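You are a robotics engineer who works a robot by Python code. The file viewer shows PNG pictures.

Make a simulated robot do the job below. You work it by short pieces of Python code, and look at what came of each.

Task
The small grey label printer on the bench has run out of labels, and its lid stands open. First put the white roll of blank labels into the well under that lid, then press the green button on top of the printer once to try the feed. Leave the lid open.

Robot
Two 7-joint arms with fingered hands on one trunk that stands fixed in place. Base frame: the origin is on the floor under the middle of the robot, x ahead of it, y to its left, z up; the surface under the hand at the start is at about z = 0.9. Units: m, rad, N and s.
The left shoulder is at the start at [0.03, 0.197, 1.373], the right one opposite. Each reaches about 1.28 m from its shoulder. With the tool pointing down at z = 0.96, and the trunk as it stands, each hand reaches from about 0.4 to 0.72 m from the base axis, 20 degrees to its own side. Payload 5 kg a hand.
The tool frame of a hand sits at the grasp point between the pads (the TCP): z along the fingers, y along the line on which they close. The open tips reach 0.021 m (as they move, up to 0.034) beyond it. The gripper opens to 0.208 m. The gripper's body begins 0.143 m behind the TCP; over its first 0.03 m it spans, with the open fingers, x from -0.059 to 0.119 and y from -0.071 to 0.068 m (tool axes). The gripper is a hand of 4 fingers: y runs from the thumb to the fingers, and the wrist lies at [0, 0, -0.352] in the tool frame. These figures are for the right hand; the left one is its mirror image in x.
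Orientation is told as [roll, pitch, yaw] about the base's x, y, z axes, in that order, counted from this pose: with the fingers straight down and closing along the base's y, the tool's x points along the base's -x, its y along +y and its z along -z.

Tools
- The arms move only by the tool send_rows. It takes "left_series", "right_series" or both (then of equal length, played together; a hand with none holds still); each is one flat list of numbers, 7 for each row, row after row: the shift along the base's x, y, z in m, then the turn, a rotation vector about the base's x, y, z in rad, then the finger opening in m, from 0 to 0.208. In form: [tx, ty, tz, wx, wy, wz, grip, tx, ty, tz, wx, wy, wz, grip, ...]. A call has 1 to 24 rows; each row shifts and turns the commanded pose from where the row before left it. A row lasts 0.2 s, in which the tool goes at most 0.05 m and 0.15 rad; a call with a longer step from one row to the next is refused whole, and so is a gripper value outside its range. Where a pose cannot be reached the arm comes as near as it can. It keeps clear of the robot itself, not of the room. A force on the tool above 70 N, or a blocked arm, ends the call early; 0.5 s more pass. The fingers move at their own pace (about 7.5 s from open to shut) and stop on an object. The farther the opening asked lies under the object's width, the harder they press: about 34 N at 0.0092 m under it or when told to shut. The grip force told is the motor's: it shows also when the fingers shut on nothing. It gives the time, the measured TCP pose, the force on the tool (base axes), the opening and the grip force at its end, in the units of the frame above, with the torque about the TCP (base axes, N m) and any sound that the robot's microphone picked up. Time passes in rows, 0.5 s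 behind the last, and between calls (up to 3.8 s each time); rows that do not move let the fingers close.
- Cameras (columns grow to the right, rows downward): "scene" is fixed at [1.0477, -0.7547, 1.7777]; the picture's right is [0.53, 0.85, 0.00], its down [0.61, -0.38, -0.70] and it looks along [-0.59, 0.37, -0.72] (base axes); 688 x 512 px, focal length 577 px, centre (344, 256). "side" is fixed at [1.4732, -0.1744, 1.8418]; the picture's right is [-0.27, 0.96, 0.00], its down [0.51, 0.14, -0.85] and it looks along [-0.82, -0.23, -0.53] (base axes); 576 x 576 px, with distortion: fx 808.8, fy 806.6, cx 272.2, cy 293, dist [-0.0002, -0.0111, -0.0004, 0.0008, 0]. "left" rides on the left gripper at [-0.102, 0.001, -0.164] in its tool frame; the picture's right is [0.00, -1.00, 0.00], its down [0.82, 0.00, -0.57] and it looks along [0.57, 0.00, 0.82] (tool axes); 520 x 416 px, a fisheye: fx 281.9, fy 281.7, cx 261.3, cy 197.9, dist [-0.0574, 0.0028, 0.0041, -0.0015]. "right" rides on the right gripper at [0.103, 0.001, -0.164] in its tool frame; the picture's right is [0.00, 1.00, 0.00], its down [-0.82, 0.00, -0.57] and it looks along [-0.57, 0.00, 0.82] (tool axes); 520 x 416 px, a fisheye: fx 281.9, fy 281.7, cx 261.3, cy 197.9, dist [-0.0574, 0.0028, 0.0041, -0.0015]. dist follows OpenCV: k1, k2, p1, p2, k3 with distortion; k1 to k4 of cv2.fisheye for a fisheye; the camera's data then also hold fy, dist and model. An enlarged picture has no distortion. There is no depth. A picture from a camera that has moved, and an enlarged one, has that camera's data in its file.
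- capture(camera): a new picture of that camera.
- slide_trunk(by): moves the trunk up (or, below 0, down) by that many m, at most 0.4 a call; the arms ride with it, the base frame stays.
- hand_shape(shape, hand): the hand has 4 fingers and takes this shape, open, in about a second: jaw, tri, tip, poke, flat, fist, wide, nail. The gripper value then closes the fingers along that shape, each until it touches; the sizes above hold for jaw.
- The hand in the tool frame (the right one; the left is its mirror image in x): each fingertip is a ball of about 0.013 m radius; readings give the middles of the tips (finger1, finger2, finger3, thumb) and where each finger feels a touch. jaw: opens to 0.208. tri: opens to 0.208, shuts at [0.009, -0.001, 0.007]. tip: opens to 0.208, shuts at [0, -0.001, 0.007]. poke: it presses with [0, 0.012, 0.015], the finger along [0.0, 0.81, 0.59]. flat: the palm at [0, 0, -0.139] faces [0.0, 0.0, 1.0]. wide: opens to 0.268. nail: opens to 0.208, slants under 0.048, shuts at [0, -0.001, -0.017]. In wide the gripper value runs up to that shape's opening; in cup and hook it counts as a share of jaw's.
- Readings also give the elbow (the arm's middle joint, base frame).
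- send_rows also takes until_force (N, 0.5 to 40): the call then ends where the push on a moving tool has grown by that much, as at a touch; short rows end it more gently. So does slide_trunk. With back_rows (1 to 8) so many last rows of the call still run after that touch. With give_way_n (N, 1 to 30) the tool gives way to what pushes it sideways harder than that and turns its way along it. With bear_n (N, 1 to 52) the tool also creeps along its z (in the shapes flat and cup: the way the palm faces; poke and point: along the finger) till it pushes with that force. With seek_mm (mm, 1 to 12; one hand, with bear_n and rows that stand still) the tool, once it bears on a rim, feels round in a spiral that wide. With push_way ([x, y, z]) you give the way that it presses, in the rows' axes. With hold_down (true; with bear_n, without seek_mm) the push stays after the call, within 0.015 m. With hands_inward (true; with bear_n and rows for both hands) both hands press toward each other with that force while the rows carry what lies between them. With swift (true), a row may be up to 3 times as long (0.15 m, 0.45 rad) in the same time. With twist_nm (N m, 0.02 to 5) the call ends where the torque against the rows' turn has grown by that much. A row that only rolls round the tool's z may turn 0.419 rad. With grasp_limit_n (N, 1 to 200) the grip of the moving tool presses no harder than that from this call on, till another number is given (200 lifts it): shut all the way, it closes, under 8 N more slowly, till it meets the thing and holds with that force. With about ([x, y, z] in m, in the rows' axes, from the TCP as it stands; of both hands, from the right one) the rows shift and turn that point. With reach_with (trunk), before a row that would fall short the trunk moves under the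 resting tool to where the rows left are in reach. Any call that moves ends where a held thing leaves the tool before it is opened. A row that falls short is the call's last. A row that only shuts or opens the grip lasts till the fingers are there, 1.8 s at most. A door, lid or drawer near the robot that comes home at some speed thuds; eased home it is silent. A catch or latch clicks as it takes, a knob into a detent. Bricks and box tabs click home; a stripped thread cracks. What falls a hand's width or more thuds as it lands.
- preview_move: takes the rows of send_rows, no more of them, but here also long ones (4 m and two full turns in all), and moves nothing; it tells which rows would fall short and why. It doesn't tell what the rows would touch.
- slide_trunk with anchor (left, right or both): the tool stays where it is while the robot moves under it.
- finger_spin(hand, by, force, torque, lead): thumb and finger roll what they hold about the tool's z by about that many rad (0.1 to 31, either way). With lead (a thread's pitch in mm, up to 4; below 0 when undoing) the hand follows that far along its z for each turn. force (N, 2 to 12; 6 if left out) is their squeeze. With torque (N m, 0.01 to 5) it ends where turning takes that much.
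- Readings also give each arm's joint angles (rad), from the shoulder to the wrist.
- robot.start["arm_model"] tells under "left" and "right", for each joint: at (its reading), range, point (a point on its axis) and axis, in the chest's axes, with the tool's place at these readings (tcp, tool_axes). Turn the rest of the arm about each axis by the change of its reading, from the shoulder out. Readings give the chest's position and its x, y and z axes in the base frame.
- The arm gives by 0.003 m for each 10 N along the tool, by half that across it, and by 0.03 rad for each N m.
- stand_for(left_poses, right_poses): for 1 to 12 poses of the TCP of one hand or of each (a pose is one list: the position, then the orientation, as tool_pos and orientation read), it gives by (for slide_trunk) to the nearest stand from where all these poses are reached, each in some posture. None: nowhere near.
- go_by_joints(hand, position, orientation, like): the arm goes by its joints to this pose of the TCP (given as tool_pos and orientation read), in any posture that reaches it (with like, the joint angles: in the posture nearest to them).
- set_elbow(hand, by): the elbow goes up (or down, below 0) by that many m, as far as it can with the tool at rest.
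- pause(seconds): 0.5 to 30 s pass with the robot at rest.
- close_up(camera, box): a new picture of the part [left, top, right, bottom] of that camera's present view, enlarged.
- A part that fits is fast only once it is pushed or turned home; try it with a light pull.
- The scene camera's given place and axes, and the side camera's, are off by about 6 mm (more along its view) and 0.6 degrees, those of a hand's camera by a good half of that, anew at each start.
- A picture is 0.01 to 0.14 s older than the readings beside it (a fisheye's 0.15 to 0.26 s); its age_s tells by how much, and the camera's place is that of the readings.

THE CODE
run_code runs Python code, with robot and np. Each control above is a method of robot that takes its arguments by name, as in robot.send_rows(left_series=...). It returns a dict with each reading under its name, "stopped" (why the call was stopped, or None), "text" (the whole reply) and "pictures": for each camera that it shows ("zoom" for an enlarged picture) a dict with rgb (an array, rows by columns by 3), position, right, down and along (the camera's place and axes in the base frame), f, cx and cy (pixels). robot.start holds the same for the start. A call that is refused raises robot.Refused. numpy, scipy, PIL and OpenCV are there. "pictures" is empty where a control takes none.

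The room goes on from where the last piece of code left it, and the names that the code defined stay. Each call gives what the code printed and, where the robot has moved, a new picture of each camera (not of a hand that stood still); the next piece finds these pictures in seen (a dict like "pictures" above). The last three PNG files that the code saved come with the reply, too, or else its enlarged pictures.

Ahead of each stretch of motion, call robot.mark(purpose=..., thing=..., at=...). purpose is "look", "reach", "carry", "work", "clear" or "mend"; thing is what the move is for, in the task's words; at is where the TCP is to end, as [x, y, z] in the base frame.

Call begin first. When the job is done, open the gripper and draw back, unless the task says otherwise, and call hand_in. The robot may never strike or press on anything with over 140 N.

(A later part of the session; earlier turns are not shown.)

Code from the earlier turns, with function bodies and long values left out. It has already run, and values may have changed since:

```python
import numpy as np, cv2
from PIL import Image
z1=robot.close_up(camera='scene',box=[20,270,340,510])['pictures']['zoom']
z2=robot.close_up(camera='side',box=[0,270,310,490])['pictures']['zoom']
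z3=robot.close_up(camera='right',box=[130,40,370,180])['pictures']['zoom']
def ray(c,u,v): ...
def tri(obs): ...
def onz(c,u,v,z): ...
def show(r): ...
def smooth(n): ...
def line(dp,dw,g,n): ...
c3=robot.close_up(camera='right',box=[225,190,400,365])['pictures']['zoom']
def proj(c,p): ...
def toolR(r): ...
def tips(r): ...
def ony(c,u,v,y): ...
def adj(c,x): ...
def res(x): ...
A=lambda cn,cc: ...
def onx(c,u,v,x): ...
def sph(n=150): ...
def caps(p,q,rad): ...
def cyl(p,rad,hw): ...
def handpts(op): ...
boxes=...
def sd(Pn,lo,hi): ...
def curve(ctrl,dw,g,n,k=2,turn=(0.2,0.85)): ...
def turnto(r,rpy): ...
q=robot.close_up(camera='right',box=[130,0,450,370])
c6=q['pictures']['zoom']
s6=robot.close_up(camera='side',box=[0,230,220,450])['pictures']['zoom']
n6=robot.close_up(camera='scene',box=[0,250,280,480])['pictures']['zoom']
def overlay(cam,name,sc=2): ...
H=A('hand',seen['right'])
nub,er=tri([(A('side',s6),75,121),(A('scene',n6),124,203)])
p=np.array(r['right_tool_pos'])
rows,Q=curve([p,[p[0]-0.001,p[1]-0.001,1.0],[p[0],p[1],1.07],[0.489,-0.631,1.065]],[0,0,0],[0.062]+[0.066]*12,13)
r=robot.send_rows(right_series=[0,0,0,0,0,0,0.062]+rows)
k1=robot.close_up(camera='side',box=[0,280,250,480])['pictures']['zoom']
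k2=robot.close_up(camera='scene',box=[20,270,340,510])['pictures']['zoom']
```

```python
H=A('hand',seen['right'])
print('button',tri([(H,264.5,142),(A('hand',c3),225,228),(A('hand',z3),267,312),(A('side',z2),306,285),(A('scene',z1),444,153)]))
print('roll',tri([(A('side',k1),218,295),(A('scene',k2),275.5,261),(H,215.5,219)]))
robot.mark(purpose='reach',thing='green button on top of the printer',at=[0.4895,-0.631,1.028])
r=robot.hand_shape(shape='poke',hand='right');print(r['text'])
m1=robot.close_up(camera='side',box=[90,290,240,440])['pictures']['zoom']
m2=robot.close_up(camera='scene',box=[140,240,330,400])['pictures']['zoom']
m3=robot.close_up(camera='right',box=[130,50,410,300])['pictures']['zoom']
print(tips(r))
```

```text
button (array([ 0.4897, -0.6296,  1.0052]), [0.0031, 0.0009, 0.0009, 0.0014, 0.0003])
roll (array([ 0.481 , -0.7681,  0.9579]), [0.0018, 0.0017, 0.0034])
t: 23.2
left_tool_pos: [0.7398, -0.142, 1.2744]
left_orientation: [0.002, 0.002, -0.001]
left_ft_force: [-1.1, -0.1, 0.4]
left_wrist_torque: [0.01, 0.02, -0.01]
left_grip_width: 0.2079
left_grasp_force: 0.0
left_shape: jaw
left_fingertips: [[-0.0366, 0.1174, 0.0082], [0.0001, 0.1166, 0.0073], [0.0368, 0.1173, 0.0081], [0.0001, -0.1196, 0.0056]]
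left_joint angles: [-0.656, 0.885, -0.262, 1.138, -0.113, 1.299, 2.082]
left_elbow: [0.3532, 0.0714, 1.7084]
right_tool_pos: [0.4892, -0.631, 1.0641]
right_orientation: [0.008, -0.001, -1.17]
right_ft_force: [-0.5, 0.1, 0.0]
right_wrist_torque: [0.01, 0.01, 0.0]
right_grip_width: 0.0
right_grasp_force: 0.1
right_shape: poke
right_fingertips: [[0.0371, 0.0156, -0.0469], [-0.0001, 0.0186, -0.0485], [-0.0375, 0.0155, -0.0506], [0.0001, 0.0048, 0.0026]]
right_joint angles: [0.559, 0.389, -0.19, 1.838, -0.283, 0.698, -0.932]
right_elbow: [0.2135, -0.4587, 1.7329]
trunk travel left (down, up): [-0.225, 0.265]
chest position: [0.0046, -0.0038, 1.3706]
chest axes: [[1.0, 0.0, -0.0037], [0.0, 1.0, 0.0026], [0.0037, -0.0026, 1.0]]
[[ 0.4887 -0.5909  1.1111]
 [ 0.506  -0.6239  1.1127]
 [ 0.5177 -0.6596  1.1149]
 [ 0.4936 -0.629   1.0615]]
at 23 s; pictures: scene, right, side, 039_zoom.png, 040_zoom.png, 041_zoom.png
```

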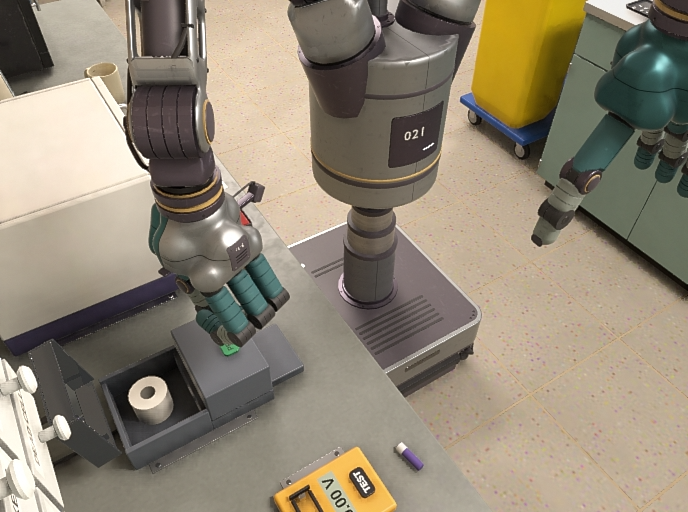

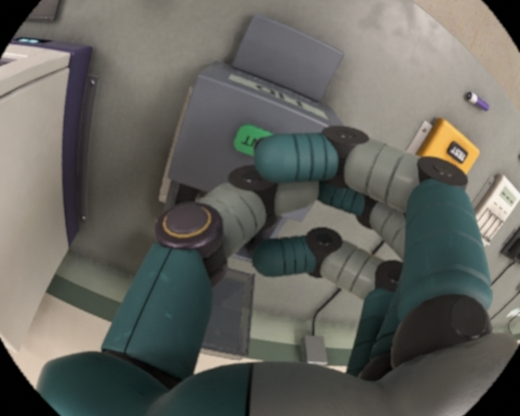

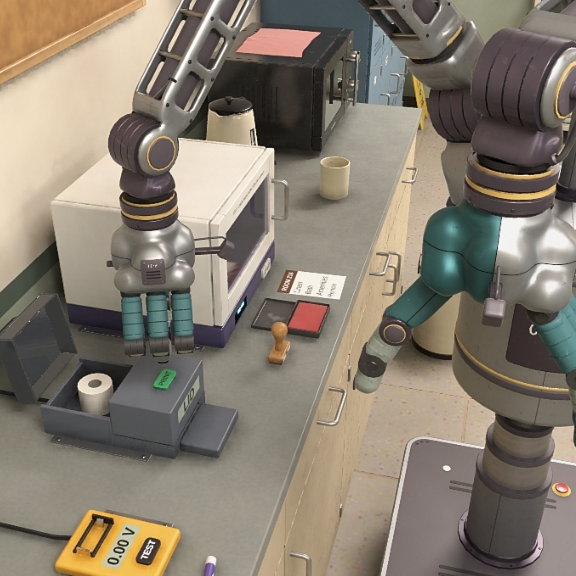

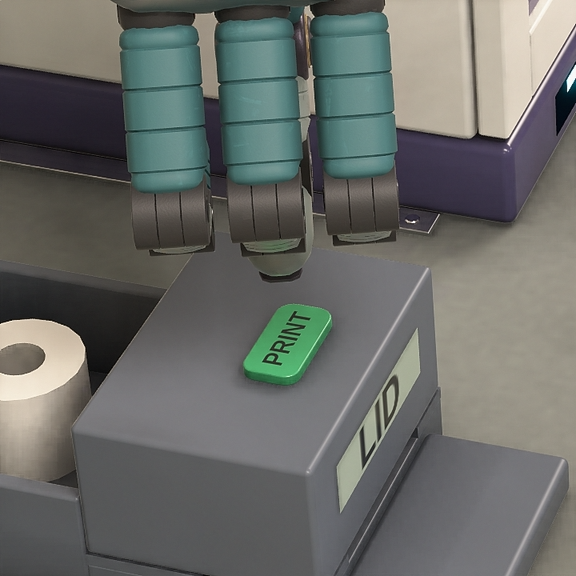

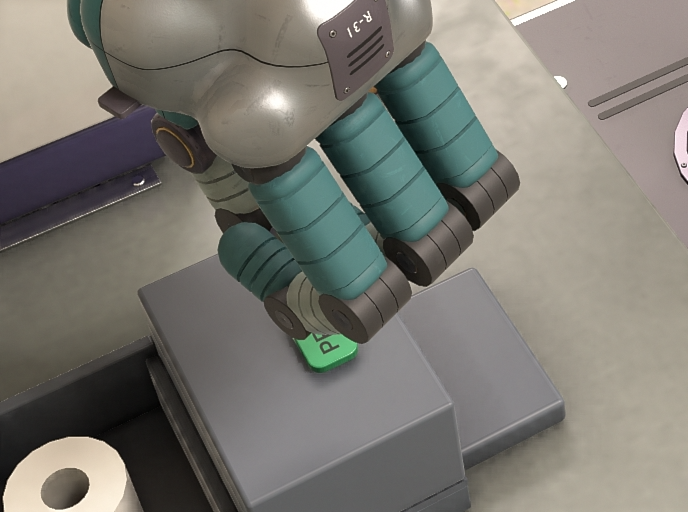

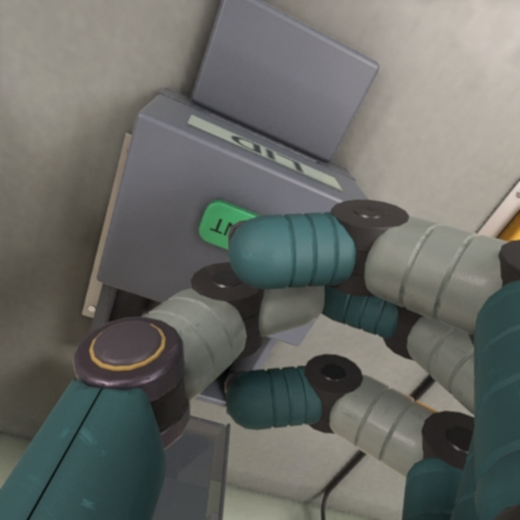

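```python
t=tips(r)[3]
r=robot.send_rows(right_series=line(np.array([0.4897,-0.630,1.0055+0.013+0.005])-t,[0,0,0],0.0,4),grasp_limit_n=200)
t=tips(r)[3];print(t,r['right_tool_pos'],r['right_fingertips'],r['right_ft_force'],r['stopped'])
assert np.linalg.norm(t-[0.4897,-0.630,1.0235])<0.004
robot.mark(purpose='work',thing='green button on top of the printer',at=[0.4855,-0.632,1.017])
r=robot.send_rows(right_series=[0,0,-0.0015,0,0,0,0.0]*13+[0,0,0.012,0,0,0,0.0, 0,0,0.02,0,0,0,0.0],until_force=9,back_rows=2);print(r['text'])
m4=robot.close_up(camera='side',box=[90,320,250,470])['pictures']['zoom']
```

```text
[ 0.4861 -0.6324  1.0204] [0.486, -0.6327, 1.0262] [[0.0376, 0.018, -0.0523], [0.0003, 0.0179, -0.0533], [-0.0368, 0.0182, -0.053], [0.0002, 0.0002, 0.0058]] [-0.6, 0.5, 1.9] None
Traceback (most recent call last):
  File "code17", line 5, in <module>
    assert np.linalg.norm(t-[0.4897,-0.630,1.0235])<0.004
           ^^^^^^^^^^^^^^^^^^^^^^^^^^^^^^^^^^^^^^^^^^^^^^
AssertionError
at 25 s; pictures: scene, right, side
```

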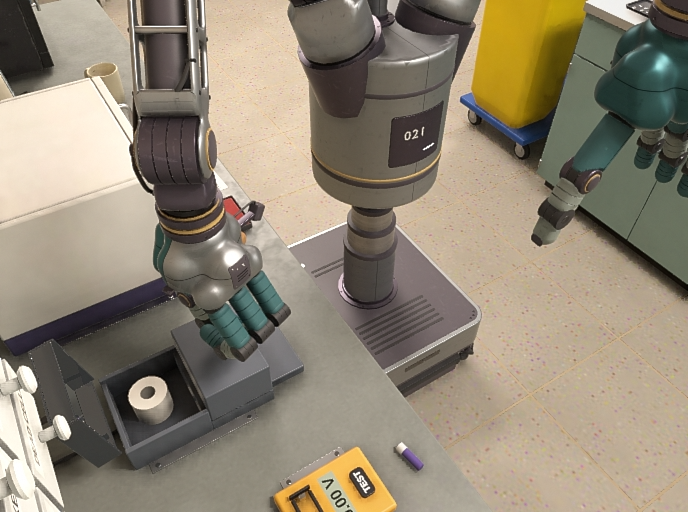

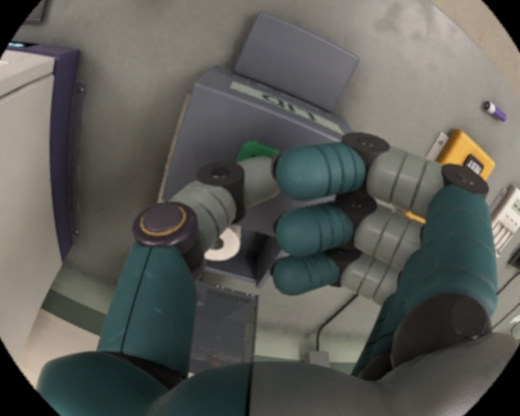

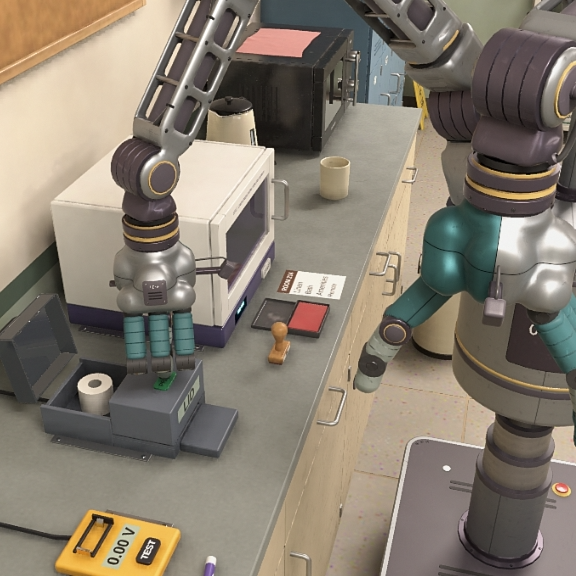

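```python
print(r['text'])
m5=robot.close_up(camera='side',box=[125,345,215,435])['pictures']['zoom']
m6=robot.close_up(camera='right',box=[200,110,320,230])['pictures']['zoom']
```

```text
t: 24.5
left_tool_pos: [0.7396, -0.1419, 1.2746]
left_orientation: [0.002, 0.002, -0.001]
left_ft_force: [0.8, -0.6, 0.1]
left_wrist_torque: [0.0, 0.05, 0.01]
left_grip_width: 0.2079
left_grasp_force: 0.1
left_shape: jaw
left_fingertips: [[-0.0366, 0.1174, 0.0082], [0.0001, 0.1166, 0.0073], [0.0368, 0.1173, 0.0081], [0.0001, -0.1196, 0.0056]]
left_joint angles: [-0.656, 0.883, -0.262, 1.138, -0.113, 1.299, 2.082]
left_elbow: [0.3532, 0.0714, 1.7084]
right_tool_pos: [0.486, -0.6327, 1.0262]
right_orientation: [0.006, 0.001, -1.169]
right_ft_force: [-0.6, 0.5, 1.9]
right_wrist_torque: [-0.01, 0.02, 0.01]
right_grip_width: 0.0
right_grasp_force: 0.0
right_shape: poke
right_fingertips: [[0.0376, 0.018, -0.0523], [0.0003, 0.0179, -0.0533], [-0.0368, 0.0182, -0.053], [0.0002, 0.0002, 0.0058]]
right_touch: [-, -, -, [-0.0033, 0.0055, 0.0243]]
right_joint angles: [0.579, 0.443, -0.194, 1.845, -0.283, 0.634, -0.939]
right_elbow: [0.2282, -0.47, 1.7158]
right joints allow a turn about the tool's z of: [5.061, -2.618]
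trunk travel left (down, up): [-0.225, 0.265]
chest position: [0.0044, -0.0037, 1.3707]
chest axes: [[1.0, 0.0, -0.0036], [0.0, 1.0, 0.0025], [0.0036, -0.0025, 1.0]]
heard: click
at 25 s; pictures: 045_zoom.png, 046_zoom.png
```

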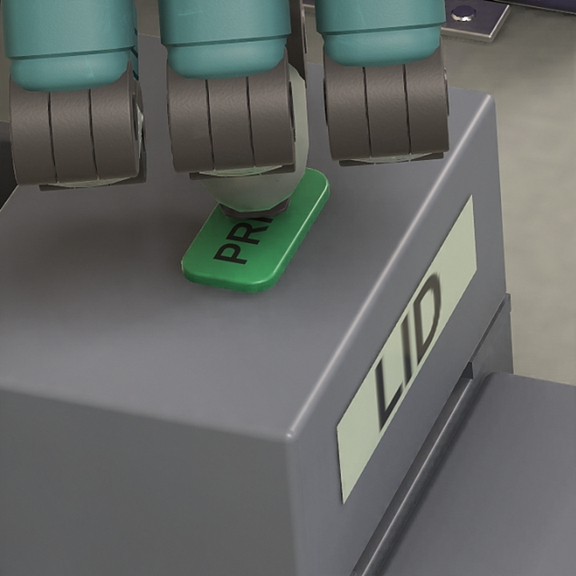

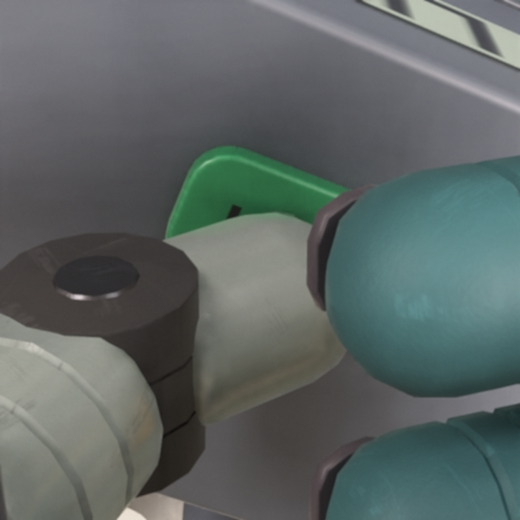

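```python
m7=robot.close_up(camera='side',box=[90,290,240,440])['pictures']['zoom']
def gm(cam):
    x=cam['rgb'].astype(int);return (x[...,1]-x[...,0]>25)&(x[...,1]-x[...,2]>12)
g1,g7=gm(m1),gm(m7)
for u in (250,260,270,280,290,300,310,320,326):
    v1=np.where(g1[280:420,u])[0]+280;v7=np.where(g7[280:420,u])[0]+280
    print(u,v1.min(),v1.max(),v7.min(),v7.max())
Sx=A('side',m7)
print('px per mm',proj(Sx,[0.49,-0.63,1.004])-proj(Sx,[0.49,-0.63,1.005]))
im=np.hstack([m1['rgb'][270:410,220:360],m7['rgb'][270:410,220:360]])
Image.fromarray(cv2.resize(im,None,fx=4,fy=4,interpolation=cv2.INTER_CUBIC)).save('cmp.png')
```

```text
250 350 378 356 379
260 335 380 343 381
270 320 382 346 383
280 307 384 356 385
290 304 384 350 385
300 304 378 341 380
310 306 362 326 363
320 308 345 312 347
326 310 336 314 337
px per mm [0.1585 1.8184]
at 25 s; pictures: cmp.png
```

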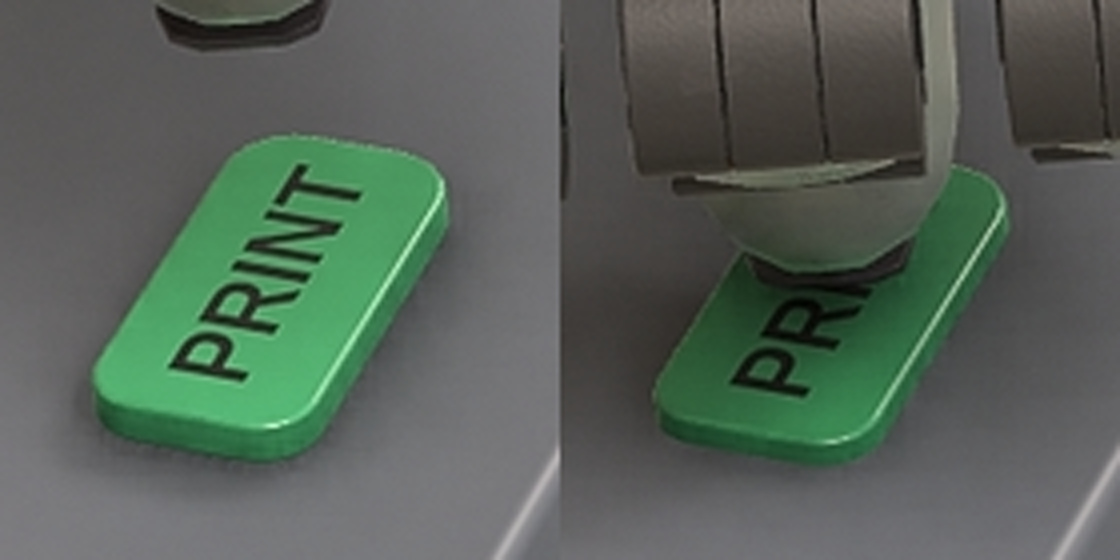

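```python
robot.mark(purpose='work',thing='green button on top of the printer',at=[0.486,-0.633,1.024])
r=robot.send_rows(right_series=[0,0,-0.001,0,0,0,0.0]*4+[0,0,0.012,0,0,0,0.0, 0,0,0.025,0,0,0,0.0],until_force=3,back_rows=2);print(r['text'])
m8=robot.close_up(camera='side',box=[90,290,240,440])['pictures']['zoom']
```

```text
t: 26.5
left_tool_pos: [0.7395, -0.1416, 1.2746]
left_orientation: [0.002, 0.002, -0.001]
left_ft_force: [-0.6, 0.0, -0.1]
left_wrist_torque: [-0.06, -0.02, -0.01]
left_grip_width: 0.2079
left_grasp_force: 0.1
left_shape: jaw
left_fingertips: [[-0.0366, 0.1174, 0.0082], [0.0001, 0.1166, 0.0073], [0.0368, 0.1173, 0.0081], [0.0001, -0.1196, 0.0056]]
left_joint angles: [-0.656, 0.885, -0.262, 1.136, -0.113, 1.3, 2.082]
left_elbow: [0.3505, 0.0742, 1.7065]
right_tool_pos: [0.4831, -0.6332, 1.0615]
right_orientation: [0.006, 0.0, -1.168]
right_ft_force: [0.1, 0.1, -0.8]
right_wrist_torque: [-0.02, -0.06, 0.02]
right_grip_width: 0.0
right_grasp_force: 0.1
right_shape: poke
right_fingertips: [[0.0376, 0.018, -0.0523], [0.0003, 0.0179, -0.0533], [-0.0368, 0.0182, -0.053], [0.0002, 0.0002, 0.0058]]
right_joint angles: [0.564, 0.386, -0.192, 1.852, -0.284, 0.684, -0.937]
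right_elbow: [0.2126, -0.4593, 1.7312]
right joints allow a turn about the tool's z of: [5.061, -2.443]
a touch in row 3; it went on from row 5
trunk travel left (down, up): [-0.225, 0.265]
chest position: [0.0042, -0.0024, 1.3708]
chest axes: [[1.0, 0.0001, -0.0033], [-0.0001, 1.0, 0.0023], [0.0033, -0.0023, 1.0]]
at 26 s; pictures: scene, right, side, 049_zoom.png
```

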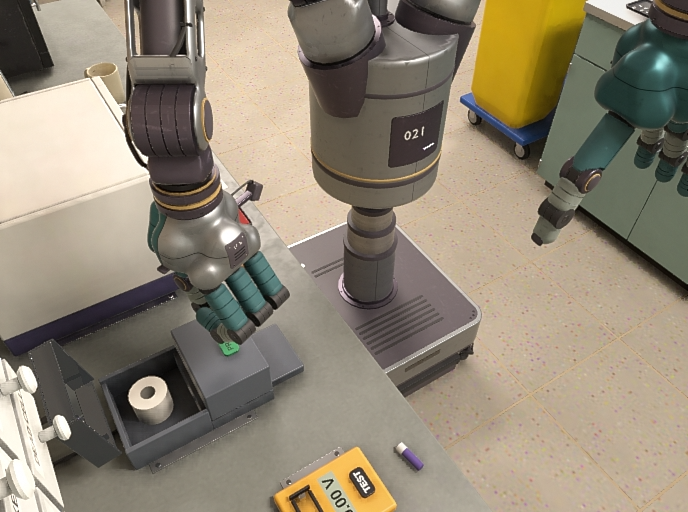

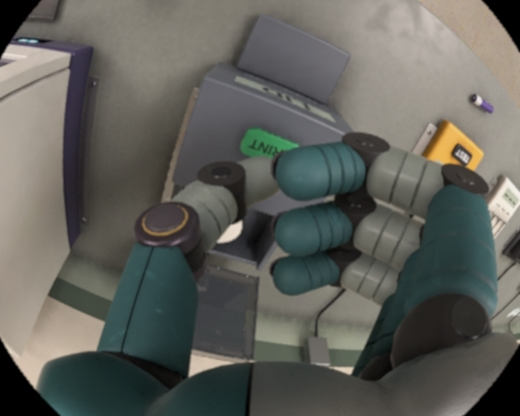

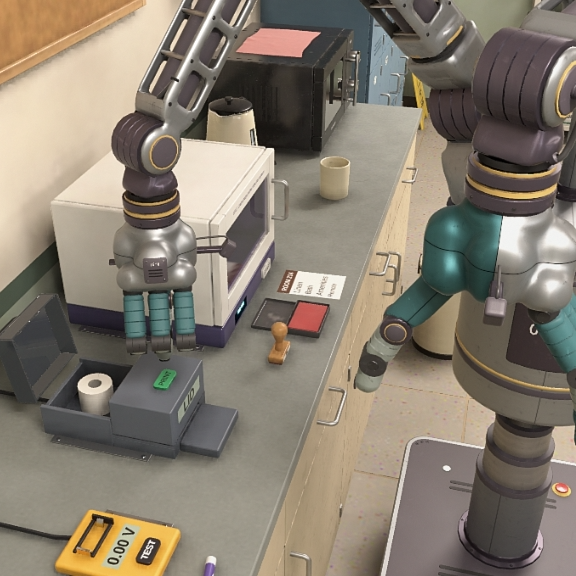

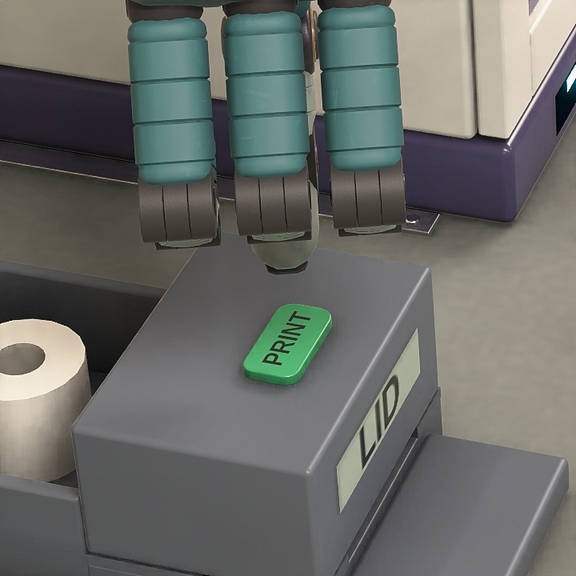

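```python
robot.mark(purpose='clear',thing='green button on top of the printer',at=[0.47,-0.56,1.22])
p=np.array(r['right_tool_pos'])
r=robot.send_rows(right_series=line(np.array([0.47,-0.56,1.22])-p,[0,0,0],0.0,7));print(r['stopped'],[l for l in r['text'].splitlines() if 'heard' in l])
r=robot.hand_shape(shape='jaw',hand='right');print(r['text'])
k1=robot.close_up(camera='side',box=[0,270,310,490])['pictures']['zoom']
k2=robot.close_up(camera='scene',box=[20,270,340,510])['pictures']['zoom']
```

```text
None []
t: 29.3
left_tool_pos: [0.7398, -0.142, 1.2744]
left_orientation: [0.002, 0.002, -0.001]
left_ft_force: [0.0, -0.2, 0.9]
left_wrist_torque: [0.0, 0.0, 0.07]
left_grip_width: 0.2079
left_grasp_force: 0.1
left_shape: jaw
left_fingertips: [[-0.0366, 0.1174, 0.0082], [0.0001, 0.1166, 0.0073], [0.0368, 0.1173, 0.0081], [0.0001, -0.1196, 0.0056]]
left_joint angles: [-0.656, 0.885, -0.262, 1.136, -0.113, 1.3, 2.082]
left_elbow: [0.3502, 0.073, 1.7073]
right_tool_pos: [0.47, -0.5606, 1.2224]
right_orientation: [0.004, 0.002, -1.169]
right_ft_force: [-0.1, -0.2, 0.9]
right_wrist_torque: [-0.01, 0.02, 0.0]
right_grip_width: 0.2048
right_grasp_force: 0.2
right_shape: jaw
right_fingertips: [[0.0371, 0.1141, 0.0093], [-0.0002, 0.114, 0.0095], [-0.0373, 0.114, 0.0085], [-0.0005, -0.1123, 0.0085]]
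right_joint angles: [0.407, 0.108, -0.159, 1.916, -0.337, 0.949, -0.791]
right_elbow: [0.1133, -0.3984, 1.8015]
trunk travel left (down, up): [-0.225, 0.265]
chest position: [0.0045, -0.0025, 1.3708]
chest axes: [[1.0, 0.0, -0.0035], [0.0, 1.0, 0.0023], [0.0035, -0.0023, 1.0]]
at 29 s; pictures: scene, right, side, 053_zoom.png, 054_zoom.png
```

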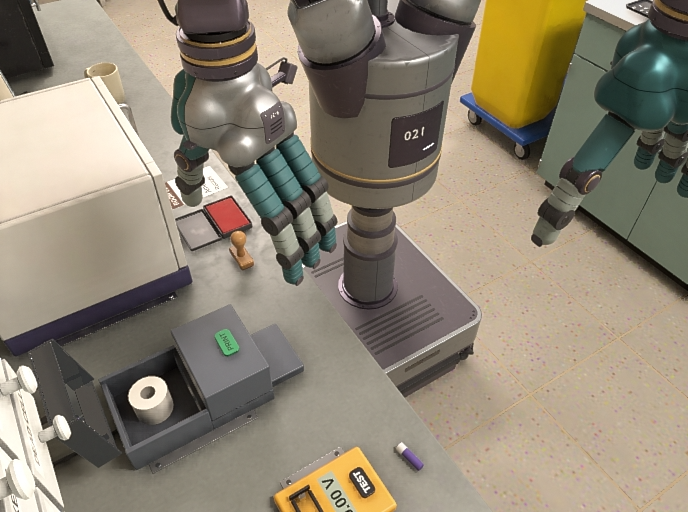

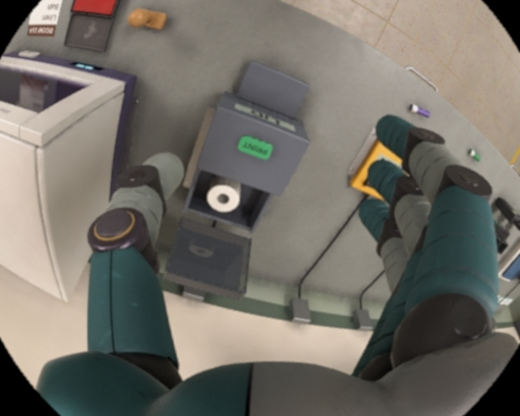

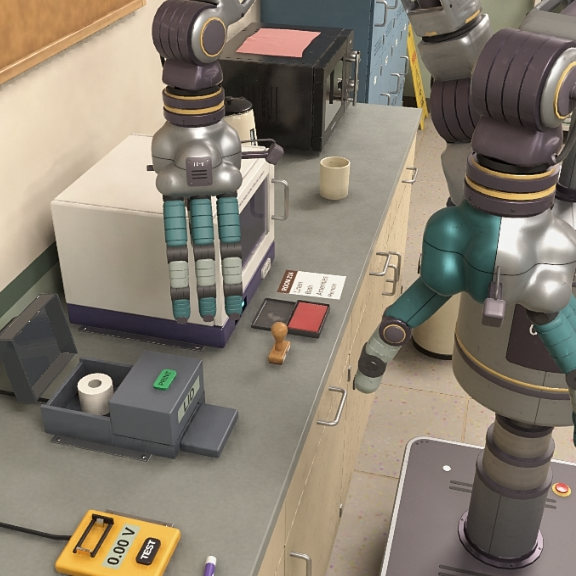

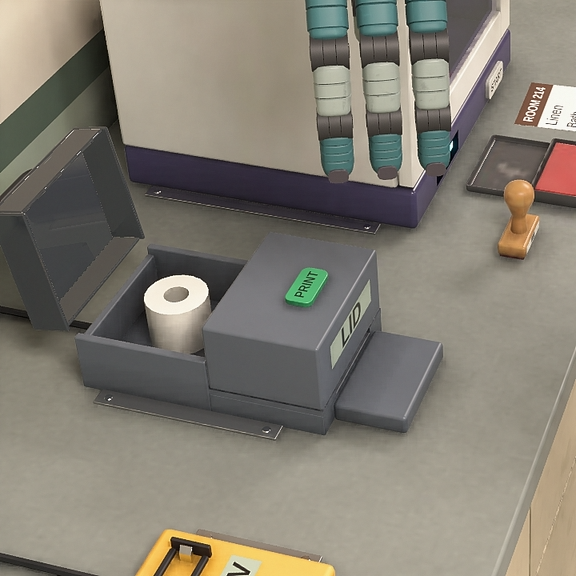

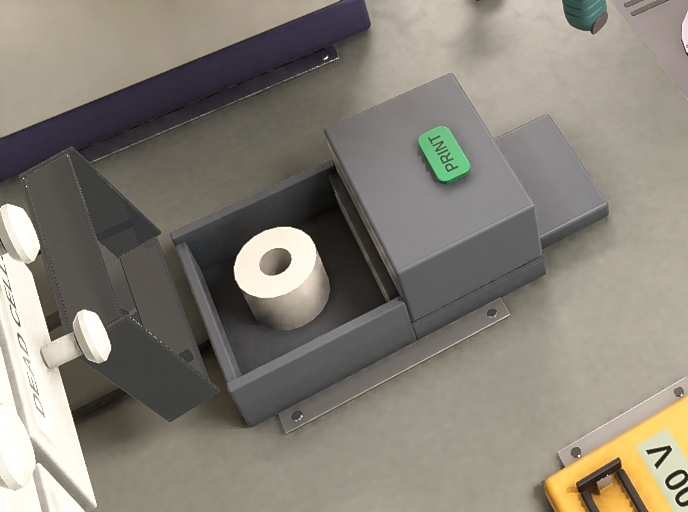

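Request:
hand_in()

```text
Handed in.
```

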